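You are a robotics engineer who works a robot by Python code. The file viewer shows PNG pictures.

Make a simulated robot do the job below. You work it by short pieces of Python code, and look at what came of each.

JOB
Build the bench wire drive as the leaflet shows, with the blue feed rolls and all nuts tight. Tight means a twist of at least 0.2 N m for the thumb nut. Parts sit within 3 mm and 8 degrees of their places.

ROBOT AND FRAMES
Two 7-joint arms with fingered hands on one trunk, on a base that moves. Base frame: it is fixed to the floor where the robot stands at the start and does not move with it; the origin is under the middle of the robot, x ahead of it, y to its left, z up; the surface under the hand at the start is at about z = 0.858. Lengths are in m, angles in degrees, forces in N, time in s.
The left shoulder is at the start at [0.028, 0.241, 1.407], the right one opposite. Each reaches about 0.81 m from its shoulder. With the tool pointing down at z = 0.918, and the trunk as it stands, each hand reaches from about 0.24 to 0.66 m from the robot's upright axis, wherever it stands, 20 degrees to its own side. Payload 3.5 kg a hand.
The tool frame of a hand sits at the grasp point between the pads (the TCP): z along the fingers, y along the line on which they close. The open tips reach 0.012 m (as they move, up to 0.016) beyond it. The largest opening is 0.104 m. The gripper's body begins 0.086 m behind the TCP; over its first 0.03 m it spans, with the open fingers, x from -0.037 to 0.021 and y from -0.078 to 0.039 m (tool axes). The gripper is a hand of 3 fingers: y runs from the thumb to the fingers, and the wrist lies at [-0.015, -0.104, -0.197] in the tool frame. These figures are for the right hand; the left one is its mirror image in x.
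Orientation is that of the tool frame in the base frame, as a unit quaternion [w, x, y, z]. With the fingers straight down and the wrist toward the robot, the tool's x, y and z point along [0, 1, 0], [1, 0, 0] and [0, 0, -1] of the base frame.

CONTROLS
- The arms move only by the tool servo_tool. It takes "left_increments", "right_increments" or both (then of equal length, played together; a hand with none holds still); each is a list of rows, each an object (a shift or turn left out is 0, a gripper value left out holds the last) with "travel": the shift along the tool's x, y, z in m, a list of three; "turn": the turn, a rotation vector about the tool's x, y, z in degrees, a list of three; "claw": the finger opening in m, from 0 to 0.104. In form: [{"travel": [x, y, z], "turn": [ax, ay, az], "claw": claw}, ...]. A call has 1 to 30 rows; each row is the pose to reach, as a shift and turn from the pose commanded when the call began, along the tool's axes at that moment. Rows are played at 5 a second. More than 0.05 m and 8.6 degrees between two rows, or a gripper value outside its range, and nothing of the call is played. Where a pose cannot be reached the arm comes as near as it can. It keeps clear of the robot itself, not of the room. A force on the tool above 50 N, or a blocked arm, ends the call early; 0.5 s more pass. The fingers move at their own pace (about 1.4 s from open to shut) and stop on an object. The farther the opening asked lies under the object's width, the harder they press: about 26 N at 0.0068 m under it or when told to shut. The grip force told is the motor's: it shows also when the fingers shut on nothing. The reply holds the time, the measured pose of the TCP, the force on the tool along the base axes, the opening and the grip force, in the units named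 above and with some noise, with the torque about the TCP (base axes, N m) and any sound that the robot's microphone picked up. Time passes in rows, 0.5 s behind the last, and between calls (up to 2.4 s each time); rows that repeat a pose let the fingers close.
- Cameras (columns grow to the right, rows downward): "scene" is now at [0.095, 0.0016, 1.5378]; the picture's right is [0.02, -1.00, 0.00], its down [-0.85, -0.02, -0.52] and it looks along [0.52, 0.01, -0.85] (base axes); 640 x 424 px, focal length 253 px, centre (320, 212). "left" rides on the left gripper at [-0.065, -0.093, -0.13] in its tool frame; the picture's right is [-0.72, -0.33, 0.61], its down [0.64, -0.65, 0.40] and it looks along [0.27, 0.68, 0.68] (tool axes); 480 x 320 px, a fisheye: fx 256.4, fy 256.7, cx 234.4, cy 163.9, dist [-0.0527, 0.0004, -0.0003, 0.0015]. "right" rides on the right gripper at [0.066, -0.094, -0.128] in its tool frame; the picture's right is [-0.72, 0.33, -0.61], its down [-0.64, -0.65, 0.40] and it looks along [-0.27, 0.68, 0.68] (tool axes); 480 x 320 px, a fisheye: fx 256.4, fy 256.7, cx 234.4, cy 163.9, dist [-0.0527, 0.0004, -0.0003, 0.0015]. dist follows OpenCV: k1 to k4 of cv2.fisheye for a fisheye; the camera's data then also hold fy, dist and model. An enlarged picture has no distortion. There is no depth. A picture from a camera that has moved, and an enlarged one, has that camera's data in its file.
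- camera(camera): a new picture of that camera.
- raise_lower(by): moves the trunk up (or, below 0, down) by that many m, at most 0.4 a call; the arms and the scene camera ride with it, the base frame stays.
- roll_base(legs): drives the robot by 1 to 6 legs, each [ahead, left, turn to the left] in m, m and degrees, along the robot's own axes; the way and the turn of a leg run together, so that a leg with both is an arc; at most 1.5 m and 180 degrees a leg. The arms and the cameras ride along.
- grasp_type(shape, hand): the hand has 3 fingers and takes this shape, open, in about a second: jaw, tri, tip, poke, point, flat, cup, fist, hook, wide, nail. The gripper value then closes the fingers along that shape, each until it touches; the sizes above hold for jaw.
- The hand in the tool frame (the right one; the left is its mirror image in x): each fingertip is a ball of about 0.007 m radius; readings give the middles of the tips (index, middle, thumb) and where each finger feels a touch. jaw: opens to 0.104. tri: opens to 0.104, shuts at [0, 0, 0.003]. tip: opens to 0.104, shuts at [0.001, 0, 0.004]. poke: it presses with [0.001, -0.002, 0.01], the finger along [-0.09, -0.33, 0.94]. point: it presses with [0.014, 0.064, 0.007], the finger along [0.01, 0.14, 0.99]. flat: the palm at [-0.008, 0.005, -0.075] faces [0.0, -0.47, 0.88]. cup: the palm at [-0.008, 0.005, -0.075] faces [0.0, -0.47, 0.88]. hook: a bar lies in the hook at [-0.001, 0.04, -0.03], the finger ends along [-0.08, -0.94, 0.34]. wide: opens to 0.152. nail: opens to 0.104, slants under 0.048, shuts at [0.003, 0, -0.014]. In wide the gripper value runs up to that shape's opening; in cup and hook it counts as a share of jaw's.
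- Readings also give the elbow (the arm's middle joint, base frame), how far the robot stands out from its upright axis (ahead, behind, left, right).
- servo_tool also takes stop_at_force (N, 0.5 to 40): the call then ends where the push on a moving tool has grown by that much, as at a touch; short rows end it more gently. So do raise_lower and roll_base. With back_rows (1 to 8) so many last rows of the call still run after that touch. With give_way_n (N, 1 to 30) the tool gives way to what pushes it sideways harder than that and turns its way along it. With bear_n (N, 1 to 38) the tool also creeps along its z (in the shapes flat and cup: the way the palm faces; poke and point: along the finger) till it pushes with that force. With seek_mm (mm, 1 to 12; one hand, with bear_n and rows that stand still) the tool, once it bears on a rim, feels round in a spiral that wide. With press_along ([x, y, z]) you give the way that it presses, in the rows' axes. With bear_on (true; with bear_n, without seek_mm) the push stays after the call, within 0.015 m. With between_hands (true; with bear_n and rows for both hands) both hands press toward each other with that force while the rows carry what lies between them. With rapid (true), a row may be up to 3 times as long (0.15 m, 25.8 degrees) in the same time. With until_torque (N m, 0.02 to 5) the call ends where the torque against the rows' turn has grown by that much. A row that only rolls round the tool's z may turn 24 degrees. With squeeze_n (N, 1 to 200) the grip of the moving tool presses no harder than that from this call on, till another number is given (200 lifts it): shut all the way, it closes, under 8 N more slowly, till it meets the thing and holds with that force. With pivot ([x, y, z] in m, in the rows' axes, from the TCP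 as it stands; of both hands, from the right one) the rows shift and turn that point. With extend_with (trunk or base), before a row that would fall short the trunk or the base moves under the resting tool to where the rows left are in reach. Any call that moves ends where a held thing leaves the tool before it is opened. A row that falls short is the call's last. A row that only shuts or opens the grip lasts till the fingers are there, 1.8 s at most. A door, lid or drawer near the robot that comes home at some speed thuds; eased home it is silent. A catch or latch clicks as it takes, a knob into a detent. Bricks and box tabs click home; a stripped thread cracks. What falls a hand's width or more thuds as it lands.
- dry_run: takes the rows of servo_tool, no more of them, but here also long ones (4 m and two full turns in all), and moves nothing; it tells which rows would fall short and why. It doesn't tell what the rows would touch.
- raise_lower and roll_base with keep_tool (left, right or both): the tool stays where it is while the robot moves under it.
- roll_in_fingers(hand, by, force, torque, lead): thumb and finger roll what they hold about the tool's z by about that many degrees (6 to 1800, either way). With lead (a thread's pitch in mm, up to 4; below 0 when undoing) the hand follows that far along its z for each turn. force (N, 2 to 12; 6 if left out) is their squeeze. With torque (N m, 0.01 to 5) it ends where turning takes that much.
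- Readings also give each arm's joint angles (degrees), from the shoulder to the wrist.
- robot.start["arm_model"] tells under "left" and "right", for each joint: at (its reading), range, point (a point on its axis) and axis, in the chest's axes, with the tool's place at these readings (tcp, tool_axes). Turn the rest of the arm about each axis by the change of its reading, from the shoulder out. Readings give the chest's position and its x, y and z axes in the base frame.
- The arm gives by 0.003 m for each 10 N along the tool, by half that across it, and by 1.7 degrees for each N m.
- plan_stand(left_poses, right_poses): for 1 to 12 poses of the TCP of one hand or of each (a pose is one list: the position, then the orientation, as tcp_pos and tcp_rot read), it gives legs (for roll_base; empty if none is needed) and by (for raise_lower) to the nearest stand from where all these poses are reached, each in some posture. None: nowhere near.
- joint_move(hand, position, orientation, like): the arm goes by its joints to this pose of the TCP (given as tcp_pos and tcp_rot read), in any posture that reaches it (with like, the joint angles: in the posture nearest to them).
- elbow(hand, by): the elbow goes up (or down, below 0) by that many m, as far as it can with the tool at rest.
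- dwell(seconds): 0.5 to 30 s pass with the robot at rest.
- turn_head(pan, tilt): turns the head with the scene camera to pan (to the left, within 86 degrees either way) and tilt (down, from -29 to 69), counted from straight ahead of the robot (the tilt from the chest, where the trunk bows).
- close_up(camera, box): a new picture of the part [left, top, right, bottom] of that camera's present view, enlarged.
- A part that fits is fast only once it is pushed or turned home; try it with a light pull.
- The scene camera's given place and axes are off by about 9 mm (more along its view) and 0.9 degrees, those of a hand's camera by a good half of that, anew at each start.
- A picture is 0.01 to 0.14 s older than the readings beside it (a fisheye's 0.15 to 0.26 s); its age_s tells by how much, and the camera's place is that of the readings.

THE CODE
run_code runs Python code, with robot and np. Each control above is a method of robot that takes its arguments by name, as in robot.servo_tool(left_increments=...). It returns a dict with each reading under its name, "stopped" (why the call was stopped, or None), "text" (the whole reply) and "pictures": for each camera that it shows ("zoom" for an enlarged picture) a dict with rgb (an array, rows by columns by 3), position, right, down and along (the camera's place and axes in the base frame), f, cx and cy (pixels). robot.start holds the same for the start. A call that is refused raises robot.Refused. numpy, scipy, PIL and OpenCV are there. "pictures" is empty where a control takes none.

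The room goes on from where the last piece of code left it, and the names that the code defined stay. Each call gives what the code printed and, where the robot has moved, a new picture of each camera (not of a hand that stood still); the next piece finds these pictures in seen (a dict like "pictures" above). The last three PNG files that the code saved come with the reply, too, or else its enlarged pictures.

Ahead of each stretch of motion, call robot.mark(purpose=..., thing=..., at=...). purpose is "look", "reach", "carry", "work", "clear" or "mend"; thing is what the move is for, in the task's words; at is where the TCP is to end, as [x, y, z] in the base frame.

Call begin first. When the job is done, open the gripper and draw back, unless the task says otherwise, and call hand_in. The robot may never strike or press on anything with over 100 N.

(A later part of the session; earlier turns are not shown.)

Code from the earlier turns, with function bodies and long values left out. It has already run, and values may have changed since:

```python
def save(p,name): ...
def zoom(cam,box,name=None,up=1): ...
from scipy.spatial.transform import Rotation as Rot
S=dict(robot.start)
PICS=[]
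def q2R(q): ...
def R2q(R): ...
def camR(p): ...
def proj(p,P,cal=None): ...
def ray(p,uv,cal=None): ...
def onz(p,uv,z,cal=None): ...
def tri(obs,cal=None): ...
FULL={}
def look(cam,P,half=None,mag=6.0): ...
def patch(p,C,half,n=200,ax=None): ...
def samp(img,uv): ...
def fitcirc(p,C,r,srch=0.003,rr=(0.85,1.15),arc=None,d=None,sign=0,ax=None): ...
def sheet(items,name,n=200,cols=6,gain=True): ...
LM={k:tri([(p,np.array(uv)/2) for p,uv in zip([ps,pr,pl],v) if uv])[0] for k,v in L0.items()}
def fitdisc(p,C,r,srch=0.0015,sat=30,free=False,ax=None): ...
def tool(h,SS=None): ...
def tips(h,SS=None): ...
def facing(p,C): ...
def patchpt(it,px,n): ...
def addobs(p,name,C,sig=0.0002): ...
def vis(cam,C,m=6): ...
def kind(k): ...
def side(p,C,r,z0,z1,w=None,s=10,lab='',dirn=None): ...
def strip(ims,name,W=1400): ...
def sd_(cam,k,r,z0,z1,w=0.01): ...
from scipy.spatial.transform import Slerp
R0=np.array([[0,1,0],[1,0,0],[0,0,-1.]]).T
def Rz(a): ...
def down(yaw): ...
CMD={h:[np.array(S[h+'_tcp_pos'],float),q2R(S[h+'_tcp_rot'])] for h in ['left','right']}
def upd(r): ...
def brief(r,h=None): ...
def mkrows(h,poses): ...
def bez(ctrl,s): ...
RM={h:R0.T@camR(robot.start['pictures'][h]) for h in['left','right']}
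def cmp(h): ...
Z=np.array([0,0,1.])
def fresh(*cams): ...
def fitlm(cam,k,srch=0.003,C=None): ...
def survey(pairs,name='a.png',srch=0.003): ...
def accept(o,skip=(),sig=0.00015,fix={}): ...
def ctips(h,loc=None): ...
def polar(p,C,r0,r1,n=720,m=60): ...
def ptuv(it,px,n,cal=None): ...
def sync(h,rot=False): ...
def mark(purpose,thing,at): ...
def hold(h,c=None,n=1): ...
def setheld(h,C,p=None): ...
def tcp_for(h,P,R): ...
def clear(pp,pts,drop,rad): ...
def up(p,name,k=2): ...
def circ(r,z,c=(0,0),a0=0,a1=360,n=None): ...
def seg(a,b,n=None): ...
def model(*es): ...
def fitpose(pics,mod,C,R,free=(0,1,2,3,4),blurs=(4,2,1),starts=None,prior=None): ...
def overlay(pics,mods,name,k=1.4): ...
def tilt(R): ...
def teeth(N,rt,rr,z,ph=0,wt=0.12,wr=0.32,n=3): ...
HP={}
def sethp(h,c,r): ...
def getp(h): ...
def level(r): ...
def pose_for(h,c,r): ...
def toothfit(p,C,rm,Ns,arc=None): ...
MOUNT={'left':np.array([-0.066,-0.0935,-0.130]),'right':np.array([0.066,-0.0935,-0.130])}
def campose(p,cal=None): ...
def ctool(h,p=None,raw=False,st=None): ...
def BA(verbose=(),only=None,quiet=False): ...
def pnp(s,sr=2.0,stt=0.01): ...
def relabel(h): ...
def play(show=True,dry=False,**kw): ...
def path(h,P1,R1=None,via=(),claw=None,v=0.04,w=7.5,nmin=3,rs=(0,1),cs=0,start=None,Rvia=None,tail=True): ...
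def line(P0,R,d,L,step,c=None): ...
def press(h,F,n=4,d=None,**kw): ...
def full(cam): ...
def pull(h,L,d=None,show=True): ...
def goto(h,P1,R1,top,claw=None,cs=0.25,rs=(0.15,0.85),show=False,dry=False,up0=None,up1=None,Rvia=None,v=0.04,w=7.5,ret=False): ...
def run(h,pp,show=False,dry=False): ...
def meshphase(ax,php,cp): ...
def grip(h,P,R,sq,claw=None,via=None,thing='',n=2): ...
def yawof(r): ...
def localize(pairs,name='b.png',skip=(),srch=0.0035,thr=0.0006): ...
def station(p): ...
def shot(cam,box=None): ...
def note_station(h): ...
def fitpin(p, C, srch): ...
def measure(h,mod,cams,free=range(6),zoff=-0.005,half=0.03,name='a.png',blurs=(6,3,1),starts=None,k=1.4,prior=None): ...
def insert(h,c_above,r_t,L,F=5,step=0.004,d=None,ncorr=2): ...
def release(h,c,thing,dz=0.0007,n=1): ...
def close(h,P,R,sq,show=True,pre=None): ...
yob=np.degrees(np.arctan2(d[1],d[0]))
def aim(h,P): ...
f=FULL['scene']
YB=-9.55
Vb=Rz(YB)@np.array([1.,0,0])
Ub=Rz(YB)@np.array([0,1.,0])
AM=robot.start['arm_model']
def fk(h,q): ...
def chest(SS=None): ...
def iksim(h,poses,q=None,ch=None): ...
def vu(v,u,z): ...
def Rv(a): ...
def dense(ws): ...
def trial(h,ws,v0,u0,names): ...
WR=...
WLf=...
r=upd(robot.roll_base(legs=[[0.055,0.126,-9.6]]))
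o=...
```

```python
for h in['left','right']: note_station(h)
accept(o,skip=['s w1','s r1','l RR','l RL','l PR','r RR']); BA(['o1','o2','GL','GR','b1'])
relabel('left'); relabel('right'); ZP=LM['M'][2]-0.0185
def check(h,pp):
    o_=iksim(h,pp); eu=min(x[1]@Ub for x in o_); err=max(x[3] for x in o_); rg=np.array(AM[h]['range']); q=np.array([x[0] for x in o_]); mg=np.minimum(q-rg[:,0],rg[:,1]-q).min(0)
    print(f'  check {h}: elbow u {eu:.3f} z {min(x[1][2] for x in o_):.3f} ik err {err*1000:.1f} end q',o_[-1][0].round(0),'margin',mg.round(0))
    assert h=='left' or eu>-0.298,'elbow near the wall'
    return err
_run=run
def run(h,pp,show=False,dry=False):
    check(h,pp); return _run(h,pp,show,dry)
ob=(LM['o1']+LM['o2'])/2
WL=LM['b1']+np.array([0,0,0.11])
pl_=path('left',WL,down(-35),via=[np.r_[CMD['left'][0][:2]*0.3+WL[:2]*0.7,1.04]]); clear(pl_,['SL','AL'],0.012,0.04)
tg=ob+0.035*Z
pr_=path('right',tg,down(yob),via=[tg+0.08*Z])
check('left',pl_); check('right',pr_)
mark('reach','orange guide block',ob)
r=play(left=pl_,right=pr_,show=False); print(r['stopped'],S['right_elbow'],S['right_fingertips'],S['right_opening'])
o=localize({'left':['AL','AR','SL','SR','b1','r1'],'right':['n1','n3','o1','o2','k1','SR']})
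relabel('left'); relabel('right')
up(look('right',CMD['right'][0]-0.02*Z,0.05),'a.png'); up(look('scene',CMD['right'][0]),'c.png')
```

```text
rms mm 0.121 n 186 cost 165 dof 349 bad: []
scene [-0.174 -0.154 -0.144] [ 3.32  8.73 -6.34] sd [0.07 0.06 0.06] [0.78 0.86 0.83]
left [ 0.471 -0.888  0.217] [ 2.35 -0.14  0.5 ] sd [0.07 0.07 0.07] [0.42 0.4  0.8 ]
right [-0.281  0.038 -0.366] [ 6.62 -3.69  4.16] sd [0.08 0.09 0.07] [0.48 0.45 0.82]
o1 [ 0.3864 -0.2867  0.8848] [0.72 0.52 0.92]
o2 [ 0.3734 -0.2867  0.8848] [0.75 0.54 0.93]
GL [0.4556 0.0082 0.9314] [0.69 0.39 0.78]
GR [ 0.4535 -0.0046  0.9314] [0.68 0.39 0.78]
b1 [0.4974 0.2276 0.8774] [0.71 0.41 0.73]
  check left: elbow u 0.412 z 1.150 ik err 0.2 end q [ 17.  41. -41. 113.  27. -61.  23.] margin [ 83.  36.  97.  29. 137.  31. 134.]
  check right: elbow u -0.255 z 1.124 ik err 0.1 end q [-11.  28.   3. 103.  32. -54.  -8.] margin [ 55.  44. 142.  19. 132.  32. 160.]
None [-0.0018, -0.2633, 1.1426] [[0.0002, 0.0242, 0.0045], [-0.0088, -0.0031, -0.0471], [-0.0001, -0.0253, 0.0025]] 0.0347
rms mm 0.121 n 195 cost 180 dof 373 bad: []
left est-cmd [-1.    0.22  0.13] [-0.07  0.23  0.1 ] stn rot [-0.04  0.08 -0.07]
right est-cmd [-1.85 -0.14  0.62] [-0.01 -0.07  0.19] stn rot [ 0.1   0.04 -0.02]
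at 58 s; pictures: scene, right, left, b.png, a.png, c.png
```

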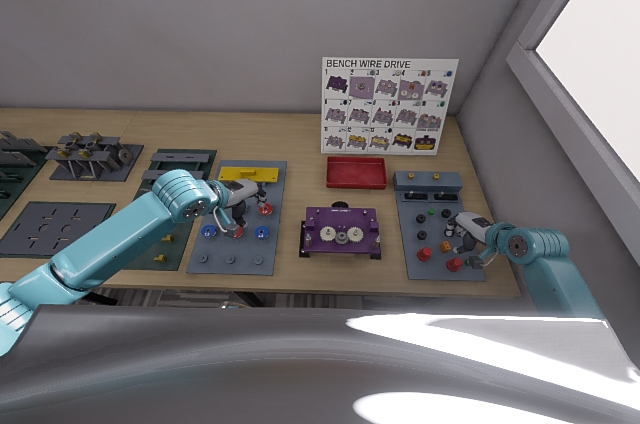

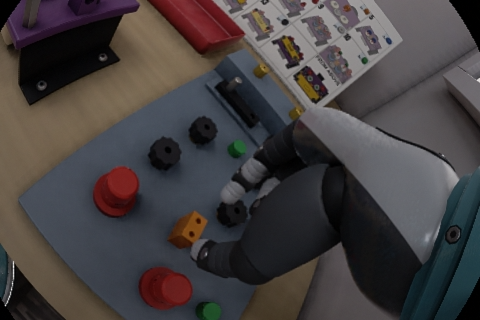

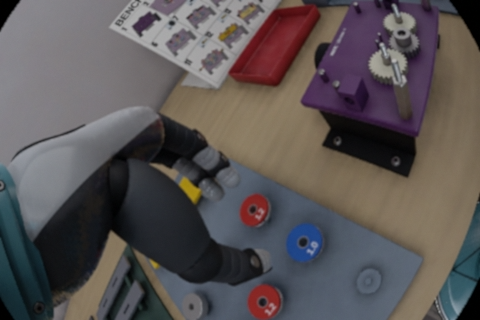

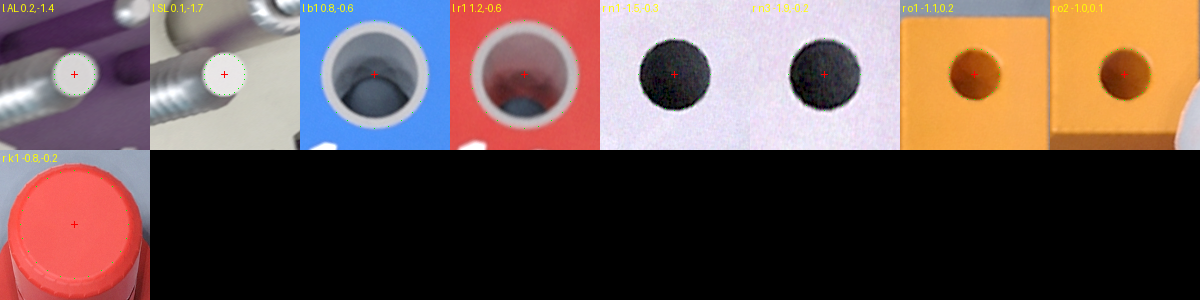

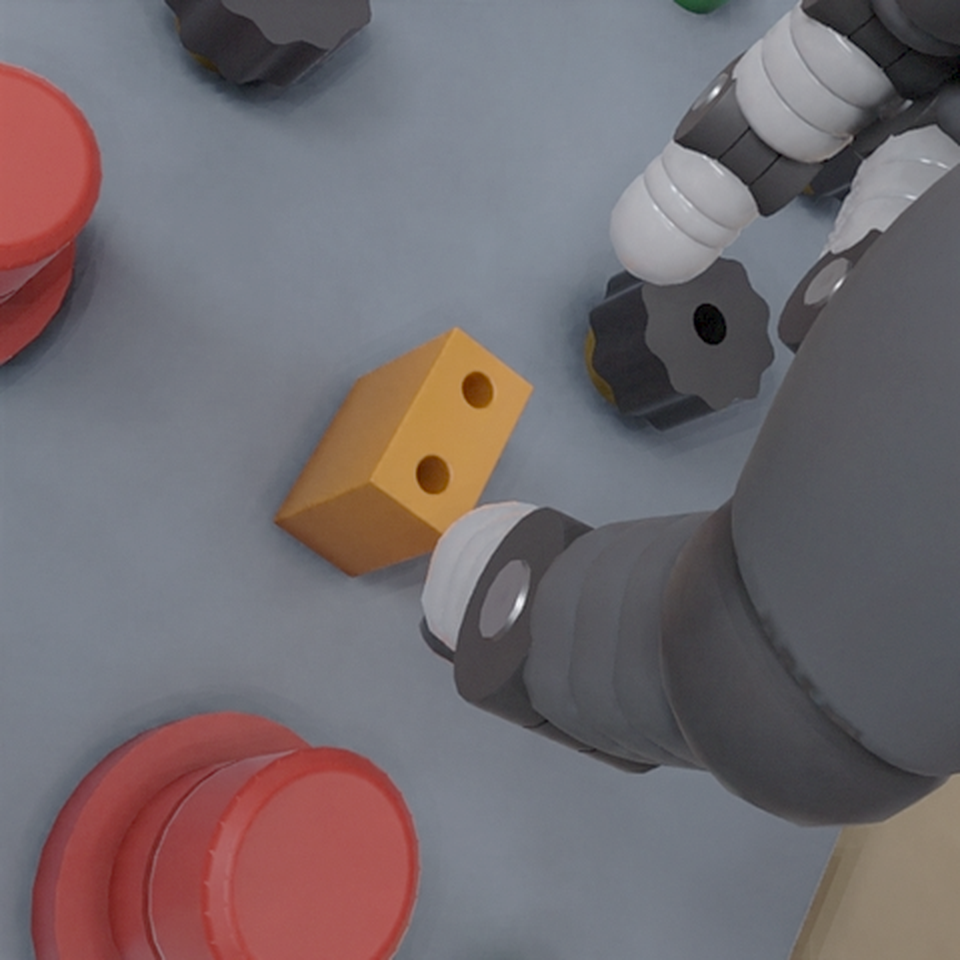

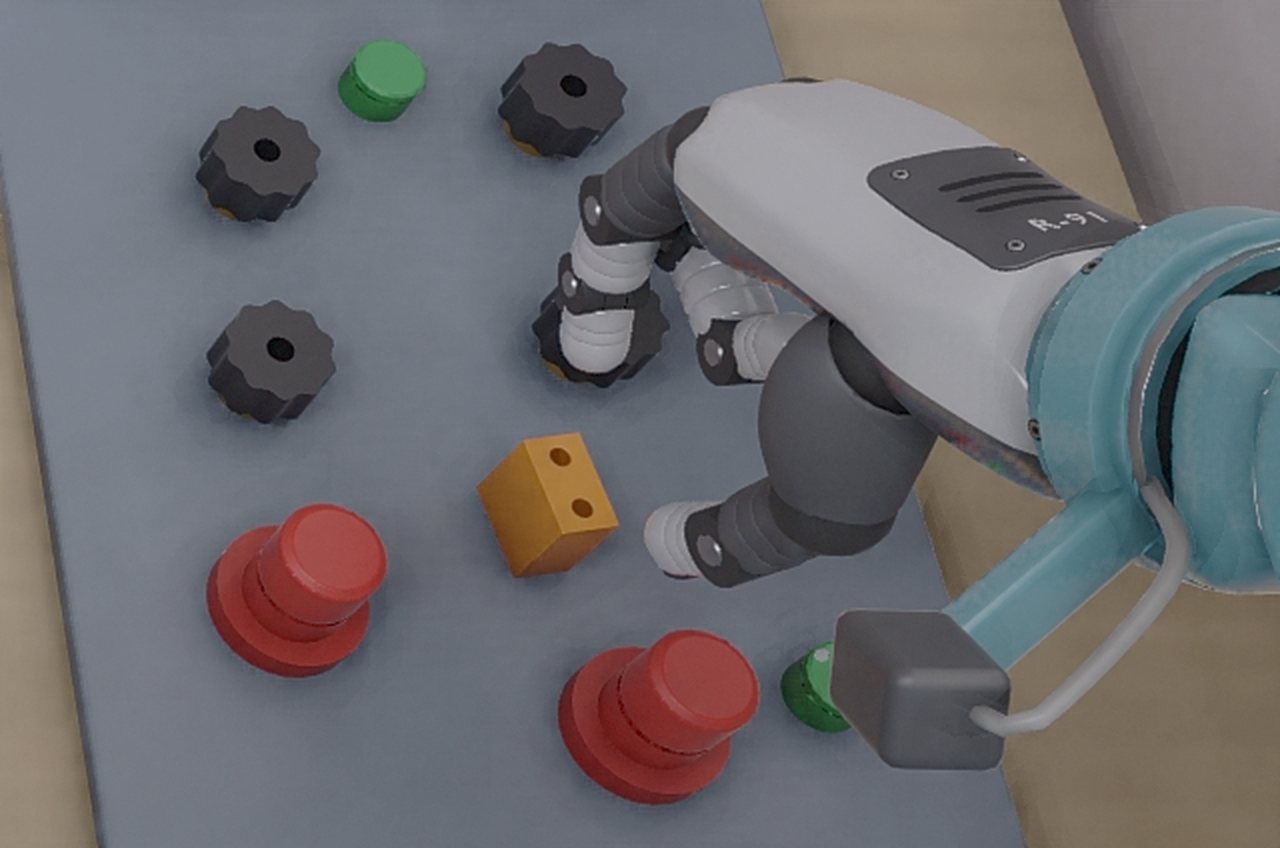

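```python
pR=PICS[-2]; pS=PICS[-1]; t,R=ctool('right')
for nm,a,b in[('thumb joint',(505,598),(710,549)),('index joint',(709,97),(569,285))]:
    X,e=tri([(pR,np.array(a)/2),(pS,np.array(b)/2)]); print(nm,(R.T@(X-t)*1000).round(1),np.round(e,2))
for nm,a,b in[('top FL',(372,482),(561,535)),('top BL',(455,328),(526,437)),('top BR',(533,386),(579,433)),('bot FL',(275,520),(515,576)),('bot BL',(358,380),(478,486))]:
    X,e=tri([(pR,np.array(a)/2),(pS,np.array(b)/2)]); print(nm,((X-ob)*1000).round(1),np.round(e,2))
print(LM['k2'],LM['n2'],ob)
```

```text
thumb joint [  9.3 -35.8 -18.3] [0.05 0.05]
index joint [ 8.5 31.7 -9.9] [0.17 0.17]
top FL [-11.    5.8  -2.6] [0.26 0.26]
top BL [12.   6.6  0.2] [0.57 0.57]
top BR [11.6 -6.4  0.6] [0. 0.]
bot FL [-11.7   6.8 -26.8] [0.14 0.14]
bot BL [ 11.8   6.7 -27.3] [0.32 0.32]
[ 0.3282 -0.2936  0.8926] [ 0.4229 -0.3176  0.8792] [ 0.3799 -0.2867  0.8848]
at 58 s; pictures: none, as the robot has not moved
```

```python
def down(yaw,pitch=0,roll=0): return Rz(yaw)@Rot.from_euler('yx',[-pitch,roll],degrees=True).as_matrix()@R0
Rg=down(yob,3); tg=ob-0.0045*Z-Rg@np.array([0,-0.0003,0.0035])
mark('reach','orange guide block',tg)
r=play(right=path('right',tg,Rg,via=[tg+0.02*Z],claw=0.031,v=0.02,nmin=5,rs=(0,0.5)),show=False); print(r['stopped'],S['right_force'],S['right_opening'],S.get('right_touch'))
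def box(a,b,h,top=True,sides=True):
    c=[(a/2,b/2),(-a/2,b/2),(-a/2,-b/2),(a/2,-b/2)]; es=[seg((*c[i],0),(*c[(i+1)%4],0)) for i in range(4)]
    if sides: es+=[seg((*c[i],0),(*c[i],-h)) for i in range(4)]+[seg((*c[i],-h),(*c[(i+1)%4],-h)) for i in range(4)]
    return model(*es)
BH=0.0275
MB=model(box(.0238,.0138,BH),circ(.0024,0,(.0065,0),n=30),circ(.0024,0,(-.0065,0),n=30))
close('right',tg,Rg,8)
o=localize({'right':['n1','n3','k1','c2']}); relabel('right'); full('scene')
HP['right']=(CMD['right'][1].T@(ob-CMD['right'][0]),CMD['right'][1].T@Rz(yob))
cb,rb=measure('right',MB,['right','scene'],zoff=-0.012,blurs=(4,2,1))
```

```text
None [-0.5, -0.3, 0.7] 0.0264 None
grip 0.0183 8.0 F [0.3, -0.3, 1.2] tips [[0.0005, 0.0167, 0.004], [-0.008, -0.0044, -0.054], [-0.0006, -0.0175, 0.0027]] touch [[-0.0001, 0.0119, 0.0043], None, [0.0002, -0.0114, 0.0029]] None
rms mm 0.122 n 198 cost 190 dof 382 bad: []
right est-cmd [ 0.71  0.48 -1.12] [ 0.1   0.15 -0.17] stn rot [ 0.05  0.01 -0.03]
part [ 0.3802 -0.2866  0.8856] moved in hand [0.34 0.13 0.81] tilt [-0.17 -0.44] yaw 1.08 score 5.34
in hand [-0.35 -0.34 -2.95] tilt (np.float64(2.68), np.float64(-0.34))
at 61 s; pictures: scene, right, b.png, a.png
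```

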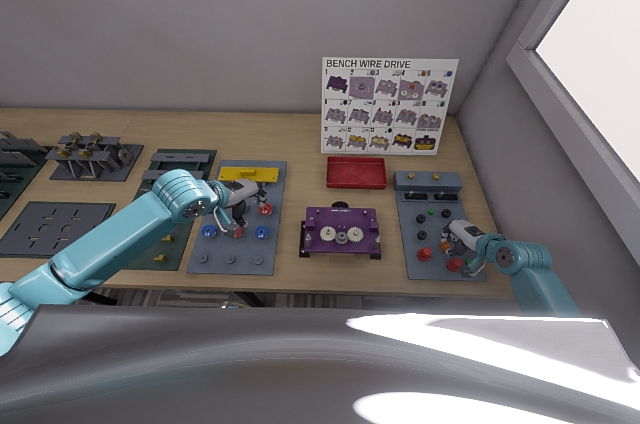

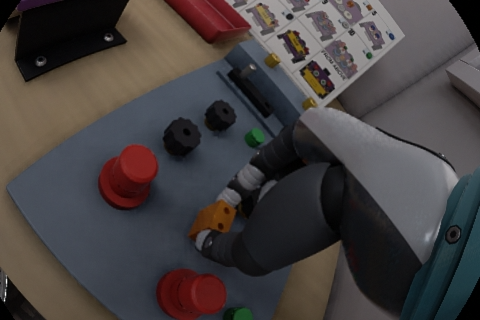

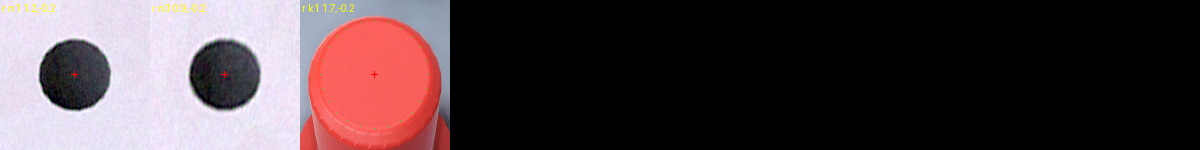

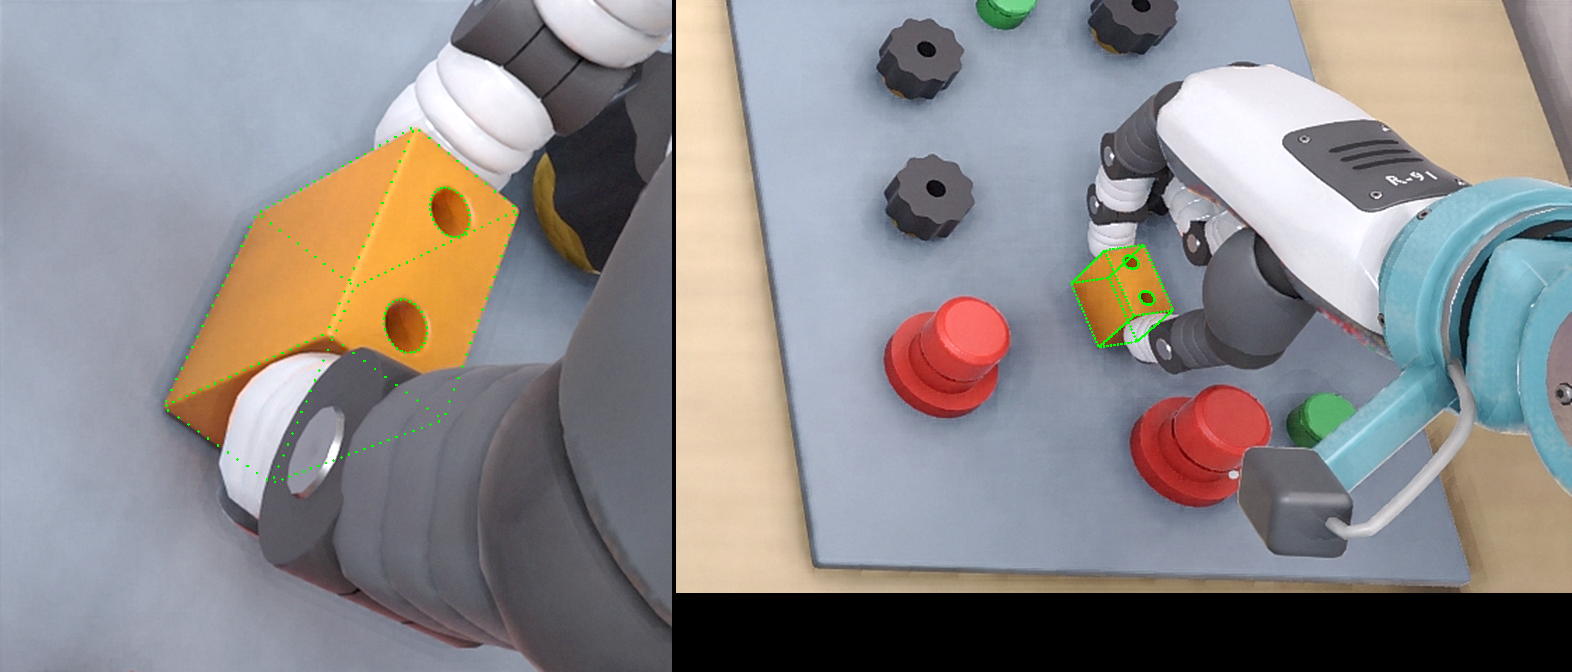

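```python
G=(LM['GL']+LM['GR'])/2; print(G,np.degrees(np.arctan2(*(LM['GL']-LM['GR'])[[1,0]])))
P1,R1=pose_for('right',G+(BH+0.004)*Z,Rz(YB+90))
pp=goto('right',aim('right',P1),R1,1.055,ret=True); clear(pp,['SR','AR'],0.028,0.045)
mark('carry','orange guide block',P1-0.016*Z); run('right',pp)
o=localize({'right':['AR','AL','SL','SR','RL','b1','r1'],'left':['AL','SL','b1','r1'],'scene':['AL','SL','b1','n1','n3']})
relabel('right')
cb,rb=measure('right',MB,['right','scene','left'],zoff=-0.012,blurs=(6,3,1),k=1.1)
print('off',((cb-BH*rb[:,2]-G)*1000).round(2))
```

```text
[0.4546 0.0018 0.9314] 80.60552891967937
clear SR 29.5
clear AR -21.9
  check right: elbow u -0.294 z 1.139 ik err 0.2 end q [ 27.  17. -38.  83.  62. -72. -59.] margin [ 53.  40. 109.  23. 102.  39. 113.]
right 19 rows t 65.1 [0.4553, 0.0006, 0.96] F [0.5, -0.8, 0.1] open 0.0184 8.1 ['stops so far: 1']
rms mm 0.857 n 214 cost 547 dof 417 bad: [('right', 412, 'RL', np.float64(1.38)), ('right', 413, 'b1', np.float64(0.5)), ('right', 414, 'r1', np.float64(12.33))]
drop right r1 12.33
rms mm 0.146 n 213 cost 219 dof 415 bad: [('right', 412, 'RL', np.float64(1.2))]
drop right RL 1.2
rms mm 0.121 n 212 cost 208 dof 413 bad: []
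right est-cmd [ 1.63  0.97 -0.05] [ 0.05 -0.32 -0.04] stn rot [0.11 0.11 0.09]
left est-cmd [-0.27 -0.04 -0.4 ] [0.05 0.03 0.07] stn rot [-0.11  0.07 -0.08]
part [0.4555 0.0015 0.9627] moved in hand [-0.2   0.44 -0.14] tilt [0.45 0.11] yaw 78.53 score 7.27
in hand [-0.07  0.05 -2.8 ] tilt (np.float64(2.99), np.float64(-1.07))
off [ 0.75 -0.37  3.81]
at 65 s; pictures: scene, right, b.png, a.png
```

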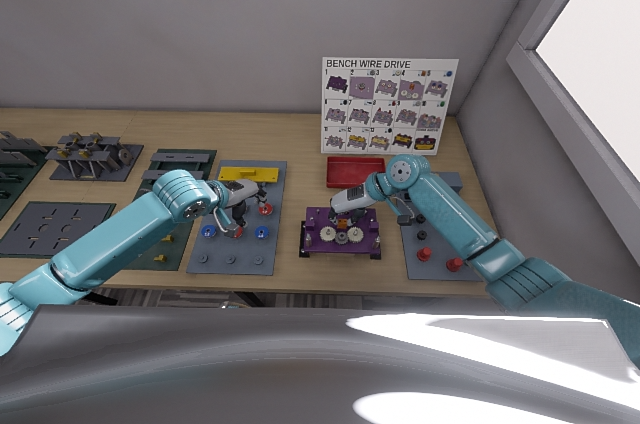

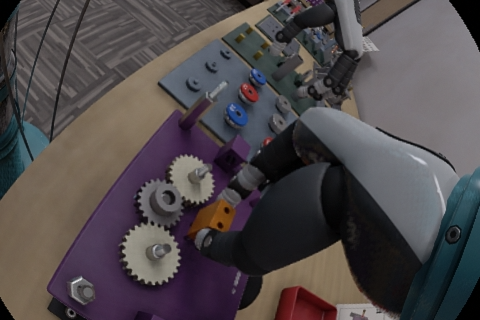

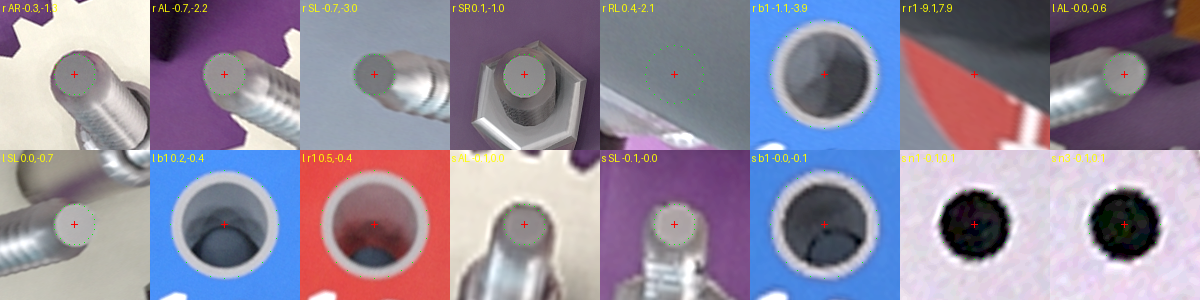

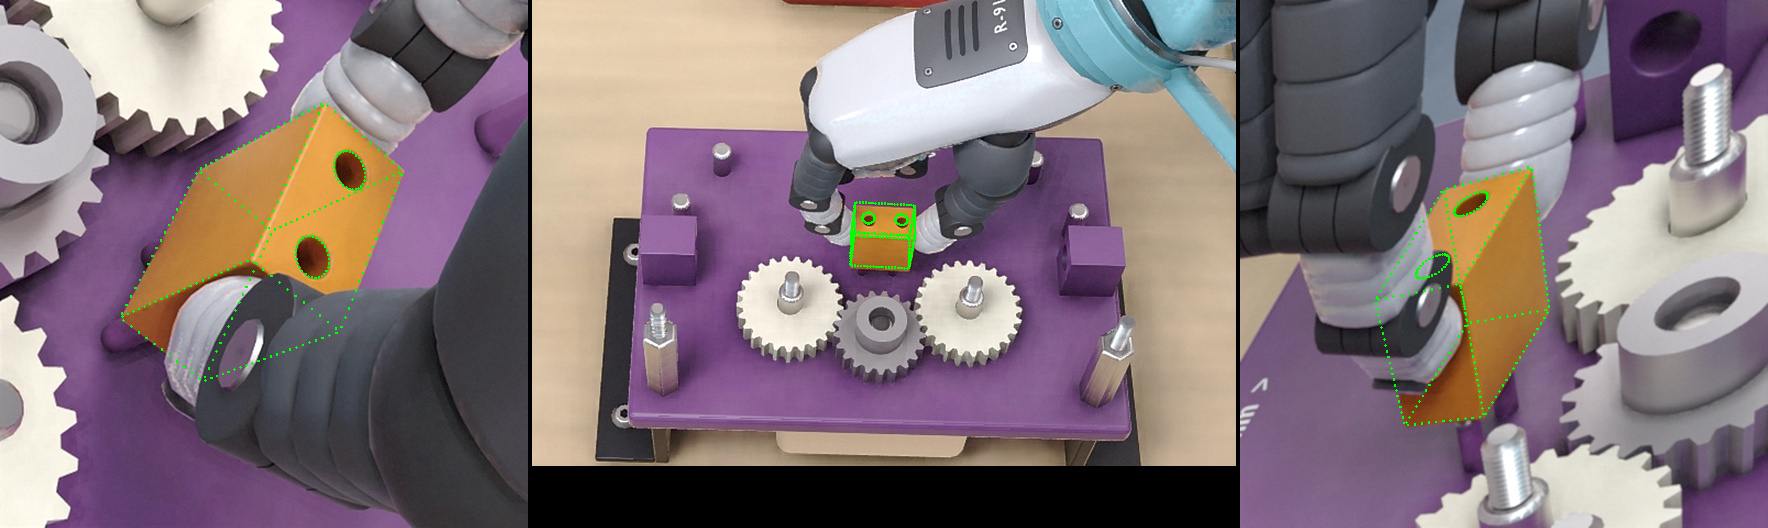

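```python
insert('right',G+(BH+0.001)*Z,Rz(YB+90),0.001+G[2]-ZP+0.004,F=4,step=0.003)
def state(h,mod,cams,loc,zoff=-0.005,half=0.03,k=1.2,**kw):
    localize(loc); c,r=measure(h,mod,cams,zoff=zoff,half=half,k=k,**kw); return c,r
cb,rb=state('right',MB,['right','scene','left'],{'right':['AR','AL','SL','SR'],'left':['AL','SL','b1','r1'],'scene':['AL','SL','b1','n1']},zoff=-0.012,k=1.1)
print('bottom above plate',(cb[2]-BH-ZP)*1000,(cb-G)[:2]*1000,S['right_elbow'])
```

```text
t 66.6 tcp [0.4537, 0.001, 0.9562] F [0.4, 0.7, -0.3] T [-0.01, -0.04, 0.0] part [ 0.4549 -0.0004  0.958 ] | stopped in row 5 (right hand): the force on the tool changed by as much as was asked; the commanded pose now lies on the row's line, as far along as the tool got of 8 []
rms mm 0.120 n 224 cost 235 dof 440 bad: []
right est-cmd [ 0.14  0.77 -0.81] [ 0.09  0.18 -0.05] stn rot [0.03 0.03 0.02]
left est-cmd [ 0.03 -0.04 -0.57] [0.03 0.01 0.11] stn rot [-0.12  0.05 -0.12]
part [0.4537 0.0018 0.9582] moved in hand [-0.2   0.1   0.02] tilt [-0.93  0.39] yaw 79.87 score 7.87
in hand [ 0.15  0.12 -2.82] tilt (np.float64(2.99), np.float64(0.46))
bottom above plate 11.153323084264088 [-0.9032 -0.0358] [0.1916, -0.2164, 1.156]
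at 67 s; pictures: scene, right, b.png, a.png
```

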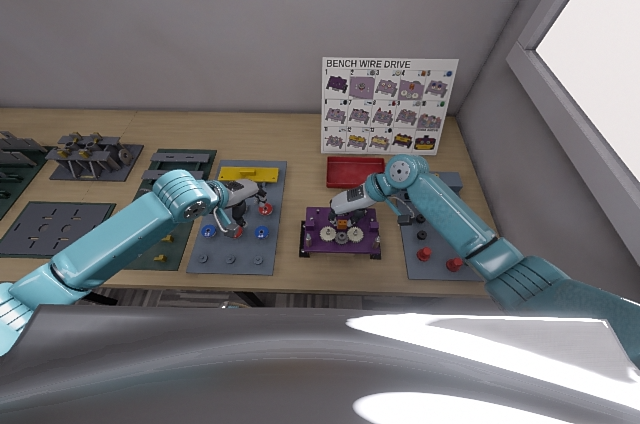

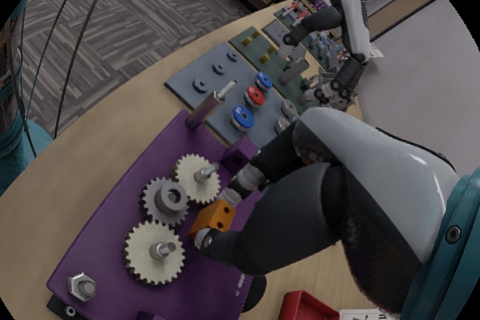

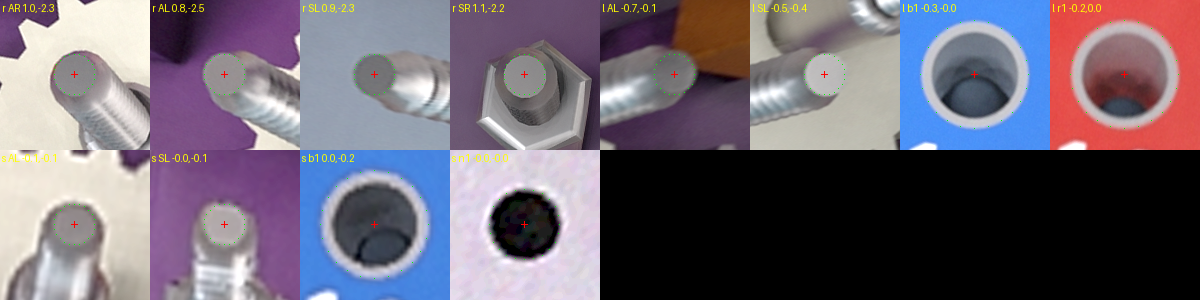

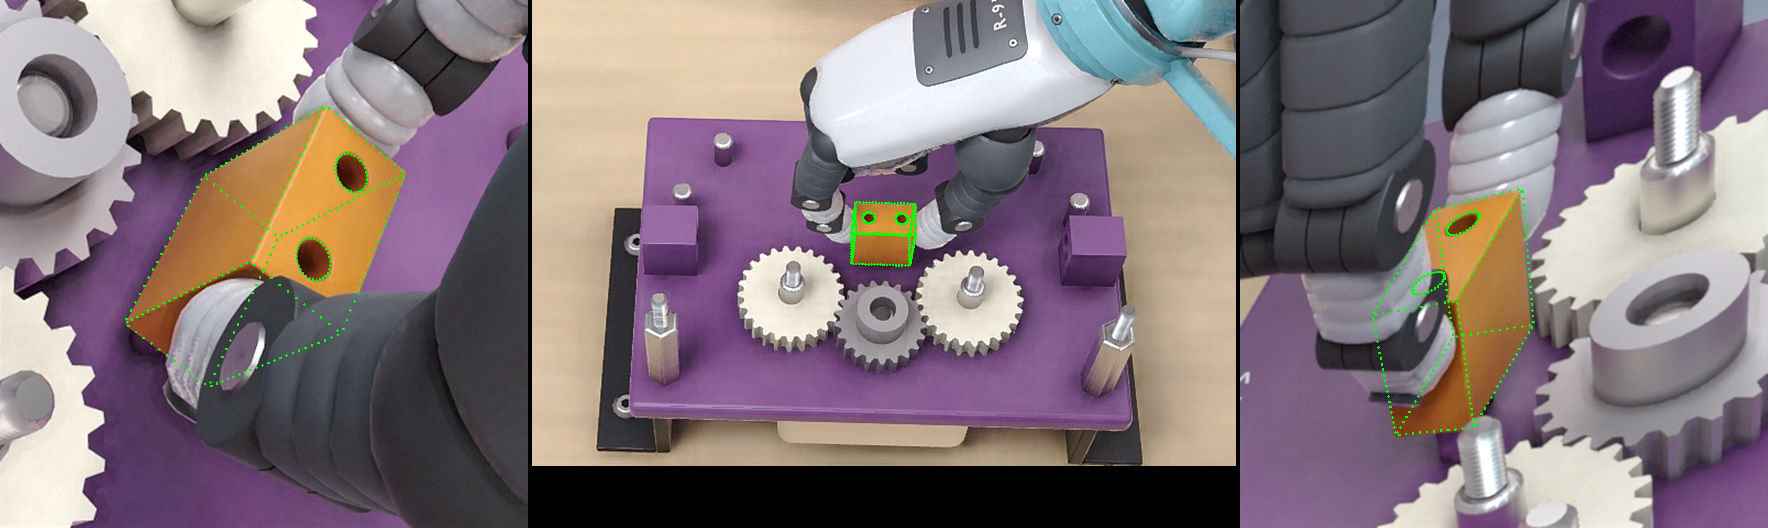

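```python
relabel('right')
P0,Rs=CMD['right']; P1=P0+np.array([0.0007,0.0001,0])
r=play(right=[(P1,Rs,None)]+line(P1,Rs,-Z,0.018,0.003),stop_at_force=9)
cb,rb=state('right',MB,['right','scene','left'],{'right':['AR','AL','SL','SR'],'left':['AL','SL','b1','r1'],'scene':['AL','SL','b1','n1']},zoff=-0.012,k=1.1)
print('bottom above plate',(cb[2]-BH-ZP)*1000,(cb-G)[:2]*1000)
```

```text
clock: 68.8
   right_tcp_pos: [0.455, 0.0003, 0.9447]
   right_tcp_rot: [0.007, 0.079, 0.997, 0.023]
   right_force: [0.1, 0.9, 2.6]
   right_wrist_torque: [-0.02, 0.05, -0.01]
   right_opening: 0.0186
   right_finger_force: 7.9
   right_shape: tip
   right_fingertips: [[0.0005, 0.0167, 0.004], [-0.0076, -0.003, -0.0591], [-0.0005, -0.0174, 0.0034]]
   right_touch: [[-0.0001, 0.0117, 0.0046], -, [-0.0004, -0.0126, 0.003]]
   right_joint angles: [27.7, 16.3, -39.3, 79.9, 62.7, -70.7, -62.5]
   right joints allow a turn about the tool's z of: [80.0, -90.0]
   stops so far: 1
   stopped in row 7 (right hand): the force on the tool changed by as much as was asked; the commanded pose now lies on the row's line, as far along as the tool got
rms mm 0.120 n 236 cost 269 dof 467 bad: []
right est-cmd [-0.43  1.31 -0.79] [ 0.04  0.09 -0.05] stn rot [0.01 0.01 0.01]
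left est-cmd [-0.24 -0.02 -0.64] [0.04 0.03 0.08] stn rot [-0.11  0.08 -0.09]
part [0.4546 0.0016 0.9472] moved in hand [ 0.2  -0.02  0.5 ] tilt [0.23 0.34] yaw 80.47 score 7.96
in hand [-0.06  0.15 -3.32] tilt (np.float64(3.08), np.float64(-0.66))
bottom above plate 0.18076345610285038 [ 0.031  -0.2171]
at 69 s; pictures: scene, right, b.png, a.png
```

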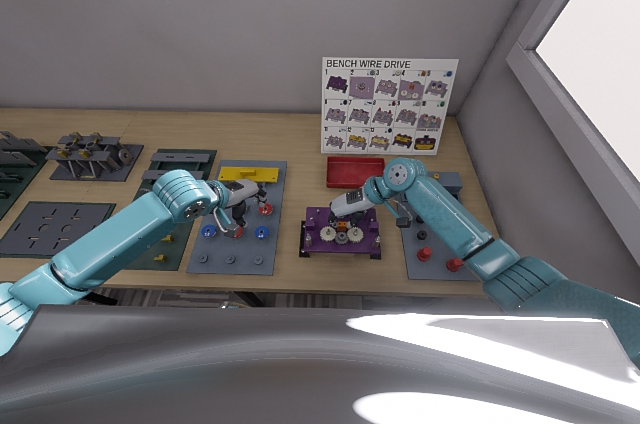

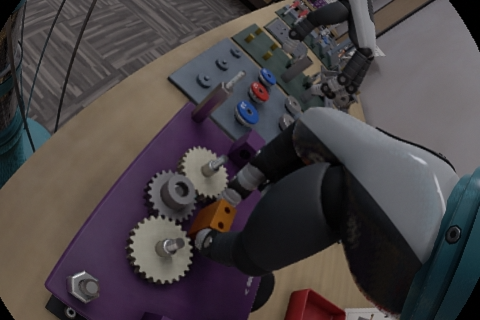

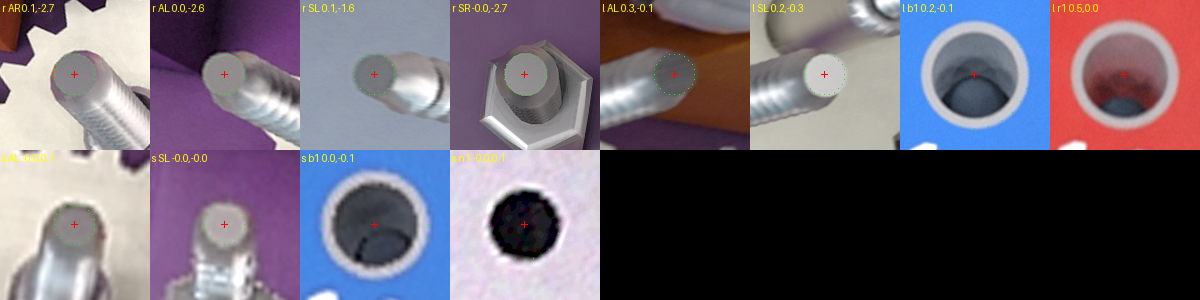

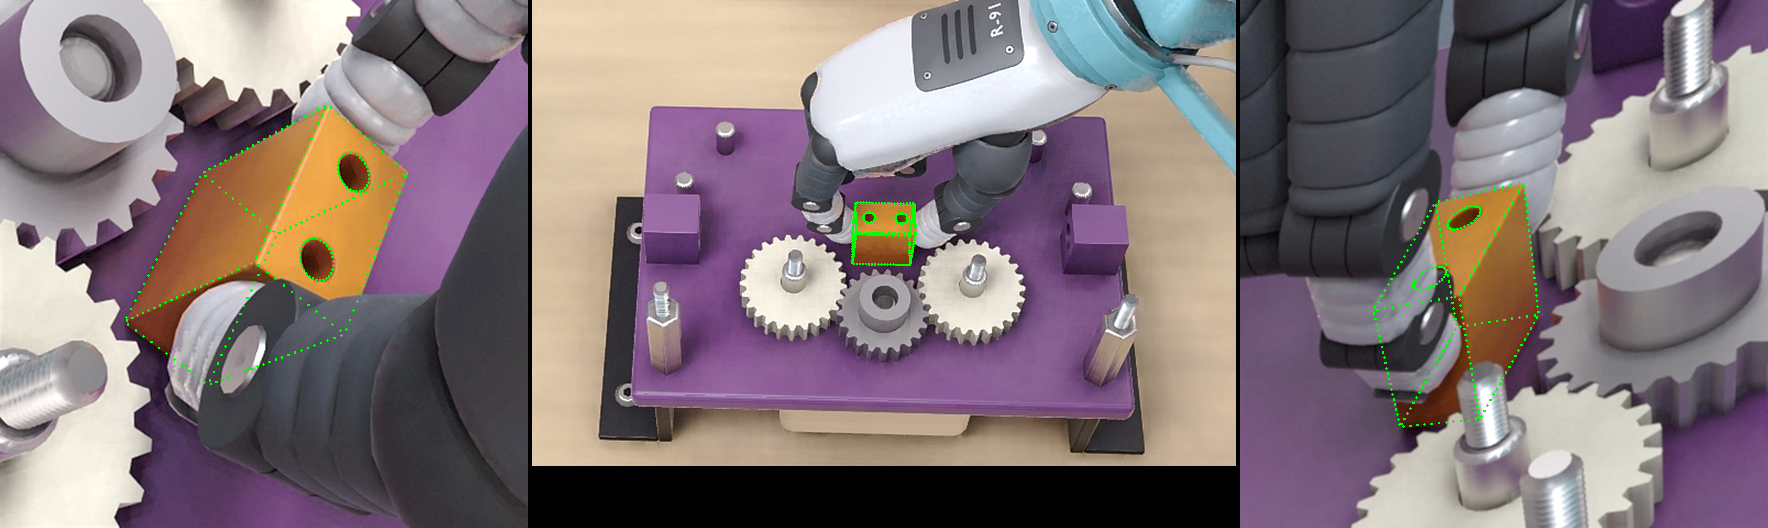

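```python
mark('work','orange guide block',CMD['right'][0])
def firm(h,F,L=0.016,d=None,sq=None):
    d=-Z if d is None else np.asarray(d); kw={} if sq is None else dict(squeeze_n=sq)
    r=play(**{h:line(CMD[h][0],CMD[h][1],d,L,0.004)},stop_at_force=F,show=False,**kw)
    print('press',S[h+'_tcp_pos'],S[h+'_force'],S[h+'_finger_force'],r['stopped'] and r['stopped'][:60],extra(r)); return r
def extra(r): return [l for l in r['text'].split('\n') if not any(l.startswith(s) for s in['left_','right_','clock','chest','trunk t','stands','robot x','head pan','left joints','right joints','stops so far','stopped in'])]
def tug(h,L,d=None):
    a=np.array(S[h+'_tcp_pos']); r=pull(h,L,d,show=False); print('pull moved',((np.array(S[h+'_tcp_pos'])-a)*1000).round(1),S.get(h+'_mean force'),extra(r)); return r
firm('right',15,sq=14)
tug('right',0.006)
cb,rb=state('right',MB,['right','left'],{'right':['AR','AL','SL','SR'],'left':['AL','SL','b1','r1']},zoff=-0.012,k=1.1)
print('bottom above plate',(cb[2]-BH-ZP)*1000,(cb-G)[:2]*1000)
```

```text
press [0.4549, 0.0015, 0.9435] [-0.1, -0.4, 4.2] 14.3 stopped in row 4 (right hand): the force on the tool changed []
pull moved [ 0.1 -0.4  7.1] [0.15, 0.66, -0.13] []
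rms mm 0.121 n 244 cost 302 dof 489 bad: []
right est-cmd [-0.82  0.34 -1.53] [0.04 0.11 0.15] stn rot [ 0.03 -0.08 -0.05]
left est-cmd [-0.16  0.1  -0.21] [0.03 0.04 0.07] stn rot [-0.09  0.09 -0.09]
part [0.4544 0.0015 0.9516] moved in hand [ 0.33 -0.3   0.31] tilt [-0.26 -0.01] yaw 81.99 score 4.82
in hand [-0.44 -0.07 -3.64] tilt (np.float64(2.92), np.float64(-0.65))
bottom above plate 4.551649735951124 [-0.159  -0.3025]
at 71 s; pictures: scene, right, b.png, a.png
```

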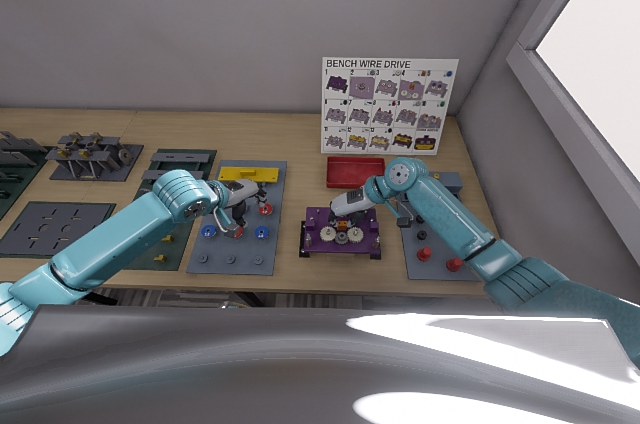

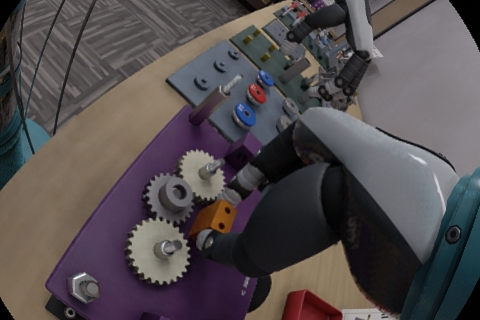

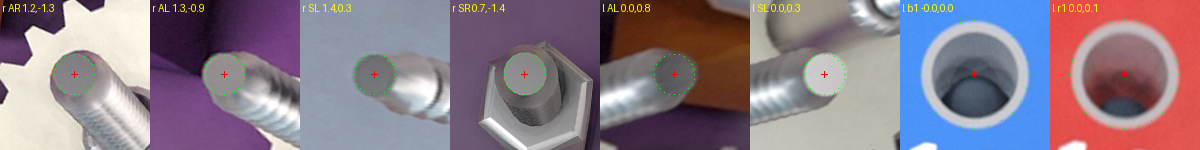

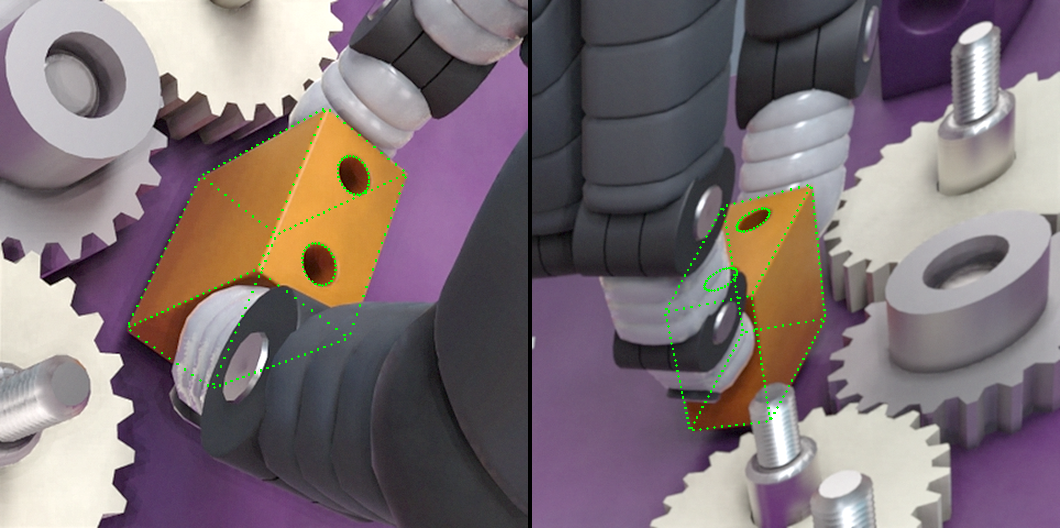

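```python
firm('right',4,L=0.012)
release('right',0.032,'orange guide block')
def seen_from(h,P,R,ks):
    p=dict(FULL[h]); Rc=R@RM[h]; p.update(position=P+R@MOUNT[h],right=Rc[:,0],down=Rc[:,1],along=Rc[:,2]); return {k:proj(p,LM[k]).round(0).tolist() for k in ks}
WRt=np.r_[LM['n1'][:2],1.0]; RW=down(25,3)
print(seen_from('right',WRt,RW,['AL','AR','SR','SL','n1']))
pr_=goto('right',WRt,RW,1.05,claw=0.036,ret=True,up1=1.03); clear(pr_,['SR','AR'],0.012,0.04); check('right',pr_)
Rg=down(-25); tg=LM['b1']-Rg@np.array([0.0018,0,0.001])
pl_=path('left',tg,Rg,via=[tg+0.05*Z],claw=0.052,v=0.025); check('left',pl_)
mark('reach','blue feed roll',tg)
r=play(left=pl_,right=pr_,show=False); print(r['stopped'],extra(r),S['left_force'],S['right_elbow'])
o=localize({'left':['b1','r1','r2','w1'],'right':['AR','AL','SR','SL','n1','n3']})
relabel('left'); relabel('right'); print((CMD['left'][0]-tg)*1000)
strip([side(look('left',LM['b1'],0.035),LM['b1'],.02,.855,.885,0.012,10,'b1')],'c.png')
```

```text
press [0.4556, 0.0016, 0.9449] [0.6, -0.1, 0.8] 13.8 stopped in row 3 (right hand): the force on the tool changed []
released [0.4557, 0.0016, 0.9449] [-0.3, 0.0, 0.7] 0.032 None
{'AL': [91.0, 12.0], 'AR': [96.0, 48.0], 'SR': [79.0, 58.0], 'SL': [77.0, -28.0], 'n1': [152.0, 249.0]}
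clear AR 16.7
  check right: elbow u -0.308 z 1.154 ik err 0.1 end q [  1.  39.  -7. 108.  52. -61. -20.] margin [ 67.  40. 108.  36. 101.  38. 110.]
Traceback (most recent call last):
  File "code61", line 8, in <module>
    pr_=goto('right',WRt,RW,1.05,claw=0.036,ret=True,up1=1.03); clear(pr_,['SR','AR'],0.012,0.04); check('right',pr_)
                                                                                                   ~~~~~^^^^^^^^^^^^^
  File "code54", line 8, in check
    assert h=='left' or eu>-0.298,'elbow near the wall'
           ^^^^^^^^^^^^^^^^^^^^^^
AssertionError: elbow near the wall
at 74 s; pictures: scene, right
```

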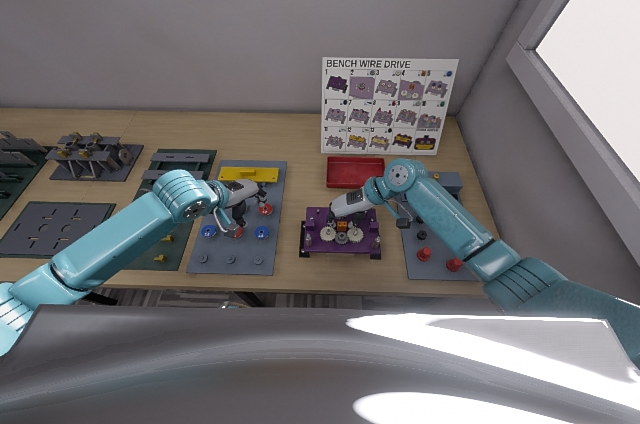

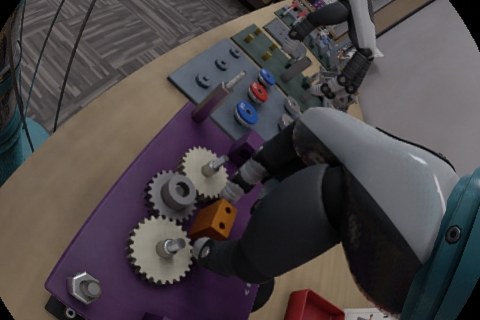

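```python
for k in['n1','n3']:
  for yw,z in[(0,1.06),(10,1.04),(15,1.02),(5,1.10)]:
    P=np.r_[LM[k][:2],z]; pp=goto('right',P,down(yw,3),1.06,ret=True,up1=max(1.04,z),rs=(0.12,0.6)); o_=iksim('right',pp)
    print(k,yw,z,round(min(x[1]@Ub for x in o_),3),round(o_[-1][1]@Ub,3),seen_from('right',P,down(yw,3),['AL','AR','SR']))
```

```text
n1 0 1.06 -0.271 -0.271 {'AL': [0.0, 72.0], 'AR': [20.0, 114.0], 'SR': [14.0, 149.0]}
n1 10 1.04 -0.288 -0.288 {'AL': [33.0, 45.0], 'AR': [46.0, 86.0], 'SR': [34.0, 113.0]}
n1 15 1.02 -0.293 -0.292 {'AL': [52.0, 28.0], 'AR': [62.0, 68.0], 'SR': [48.0, 88.0]}
n1 5 1.1 -0.286 -0.286 {'AL': [15.0, 85.0], 'AR': [31.0, 126.0], 'SR': [25.0, 158.0]}
n3 0 1.06 -0.262 -0.262 {'AL': [-37.0, 89.0], 'AR': [-21.0, 135.0], 'SR': [-34.0, 179.0]}
n3 10 1.04 -0.276 -0.276 {'AL': [-6.0, 53.0], 'AR': [0.0, 98.0], 'SR': [-21.0, 131.0]}
n3 15 1.02 -0.281 -0.279 {'AL': [12.0, 31.0], 'AR': [14.0, 74.0], 'SR': [-12.0, 99.0]}
n3 5 1.1 -0.276 -0.276 {'AL': [-19.0, 98.0], 'AR': [-6.0, 142.0], 'SR': [-17.0, 180.0]}
at 74 s; pictures: none, as the robot has not moved
```

```python
WRt=np.r_[LM['n1'][:2],1.04]; RW=down(8,3)
pr_=goto('right',WRt,RW,1.06,claw=0.036,ret=True,up1=1.045,rs=(0.12,0.6)); clear(pr_,['SR','AR'],0.012,0.04); check('right',pr_)
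Rg=down(-25); tg=LM['b1']-Rg@np.array([0.0018,0,0.001])
pl_=path('left',tg,Rg,via=[tg+0.05*Z],claw=0.052,v=0.025); check('left',pl_)
mark('reach','blue feed roll',tg)
r=play(left=pl_,right=pr_,show=False); print(r['stopped'],extra(r),S['left_force'],S['right_elbow'])
o=localize({'left':['b1','r1','r2','w1'],'right':['AR','AL','SR','SL','n1','n3']})
relabel('left'); relabel('right'); print((CMD['left'][0]-tg)*1000)
strip([side(look('left',LM['b1'],0.035),LM['b1'],.02,.855,.885,0.012,10,'b1')],'c.png')
```

```text
clear AR 30.5
  check right: elbow u -0.284 z 1.137 ik err 0.1 end q [ -1.  35.  -3. 119.  36. -70.   2.] margin [ 65.  40. 108.  20. 101.  38. 110.]
  check left: elbow u 0.501 z 1.141 ik err 0.2 end q [  9.  29. -40.  94.  10. -48.  29.] margin [ 75.  52. 106.  32. 139.  55. 143.]
None [] [-0.2, -0.7, 0.3] [0.0439, -0.2992, 1.1618]
rms mm 0.274 n 253 cost 453 dof 513 bad: [('left', 479, 'b1', np.float64(0.48)), ('left', 480, 'r1', np.float64(3.66)), ('left', 482, 'w1', np.float64(1.28))]
drop left r1 3.66
rms mm 0.150 n 252 cost 357 dof 511 bad: [('left', 482, 'w1', np.float64(1.38))]
drop left w1 1.38
rms mm 0.119 n 251 cost 319 dof 509 bad: []
left est-cmd [-0.09  1.81 -0.52] [-0.18  0.05 -0.12] stn rot [-0.09  0.07 -0.04]
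right est-cmd [-0.26  0.2   0.95] [-0.38 -0.21  0.42] stn rot [0.03 0.04 0.06]
[-0.0899  1.8108 -0.5152]
at 79 s; pictures: scene, right, left, b.png, c.png
```

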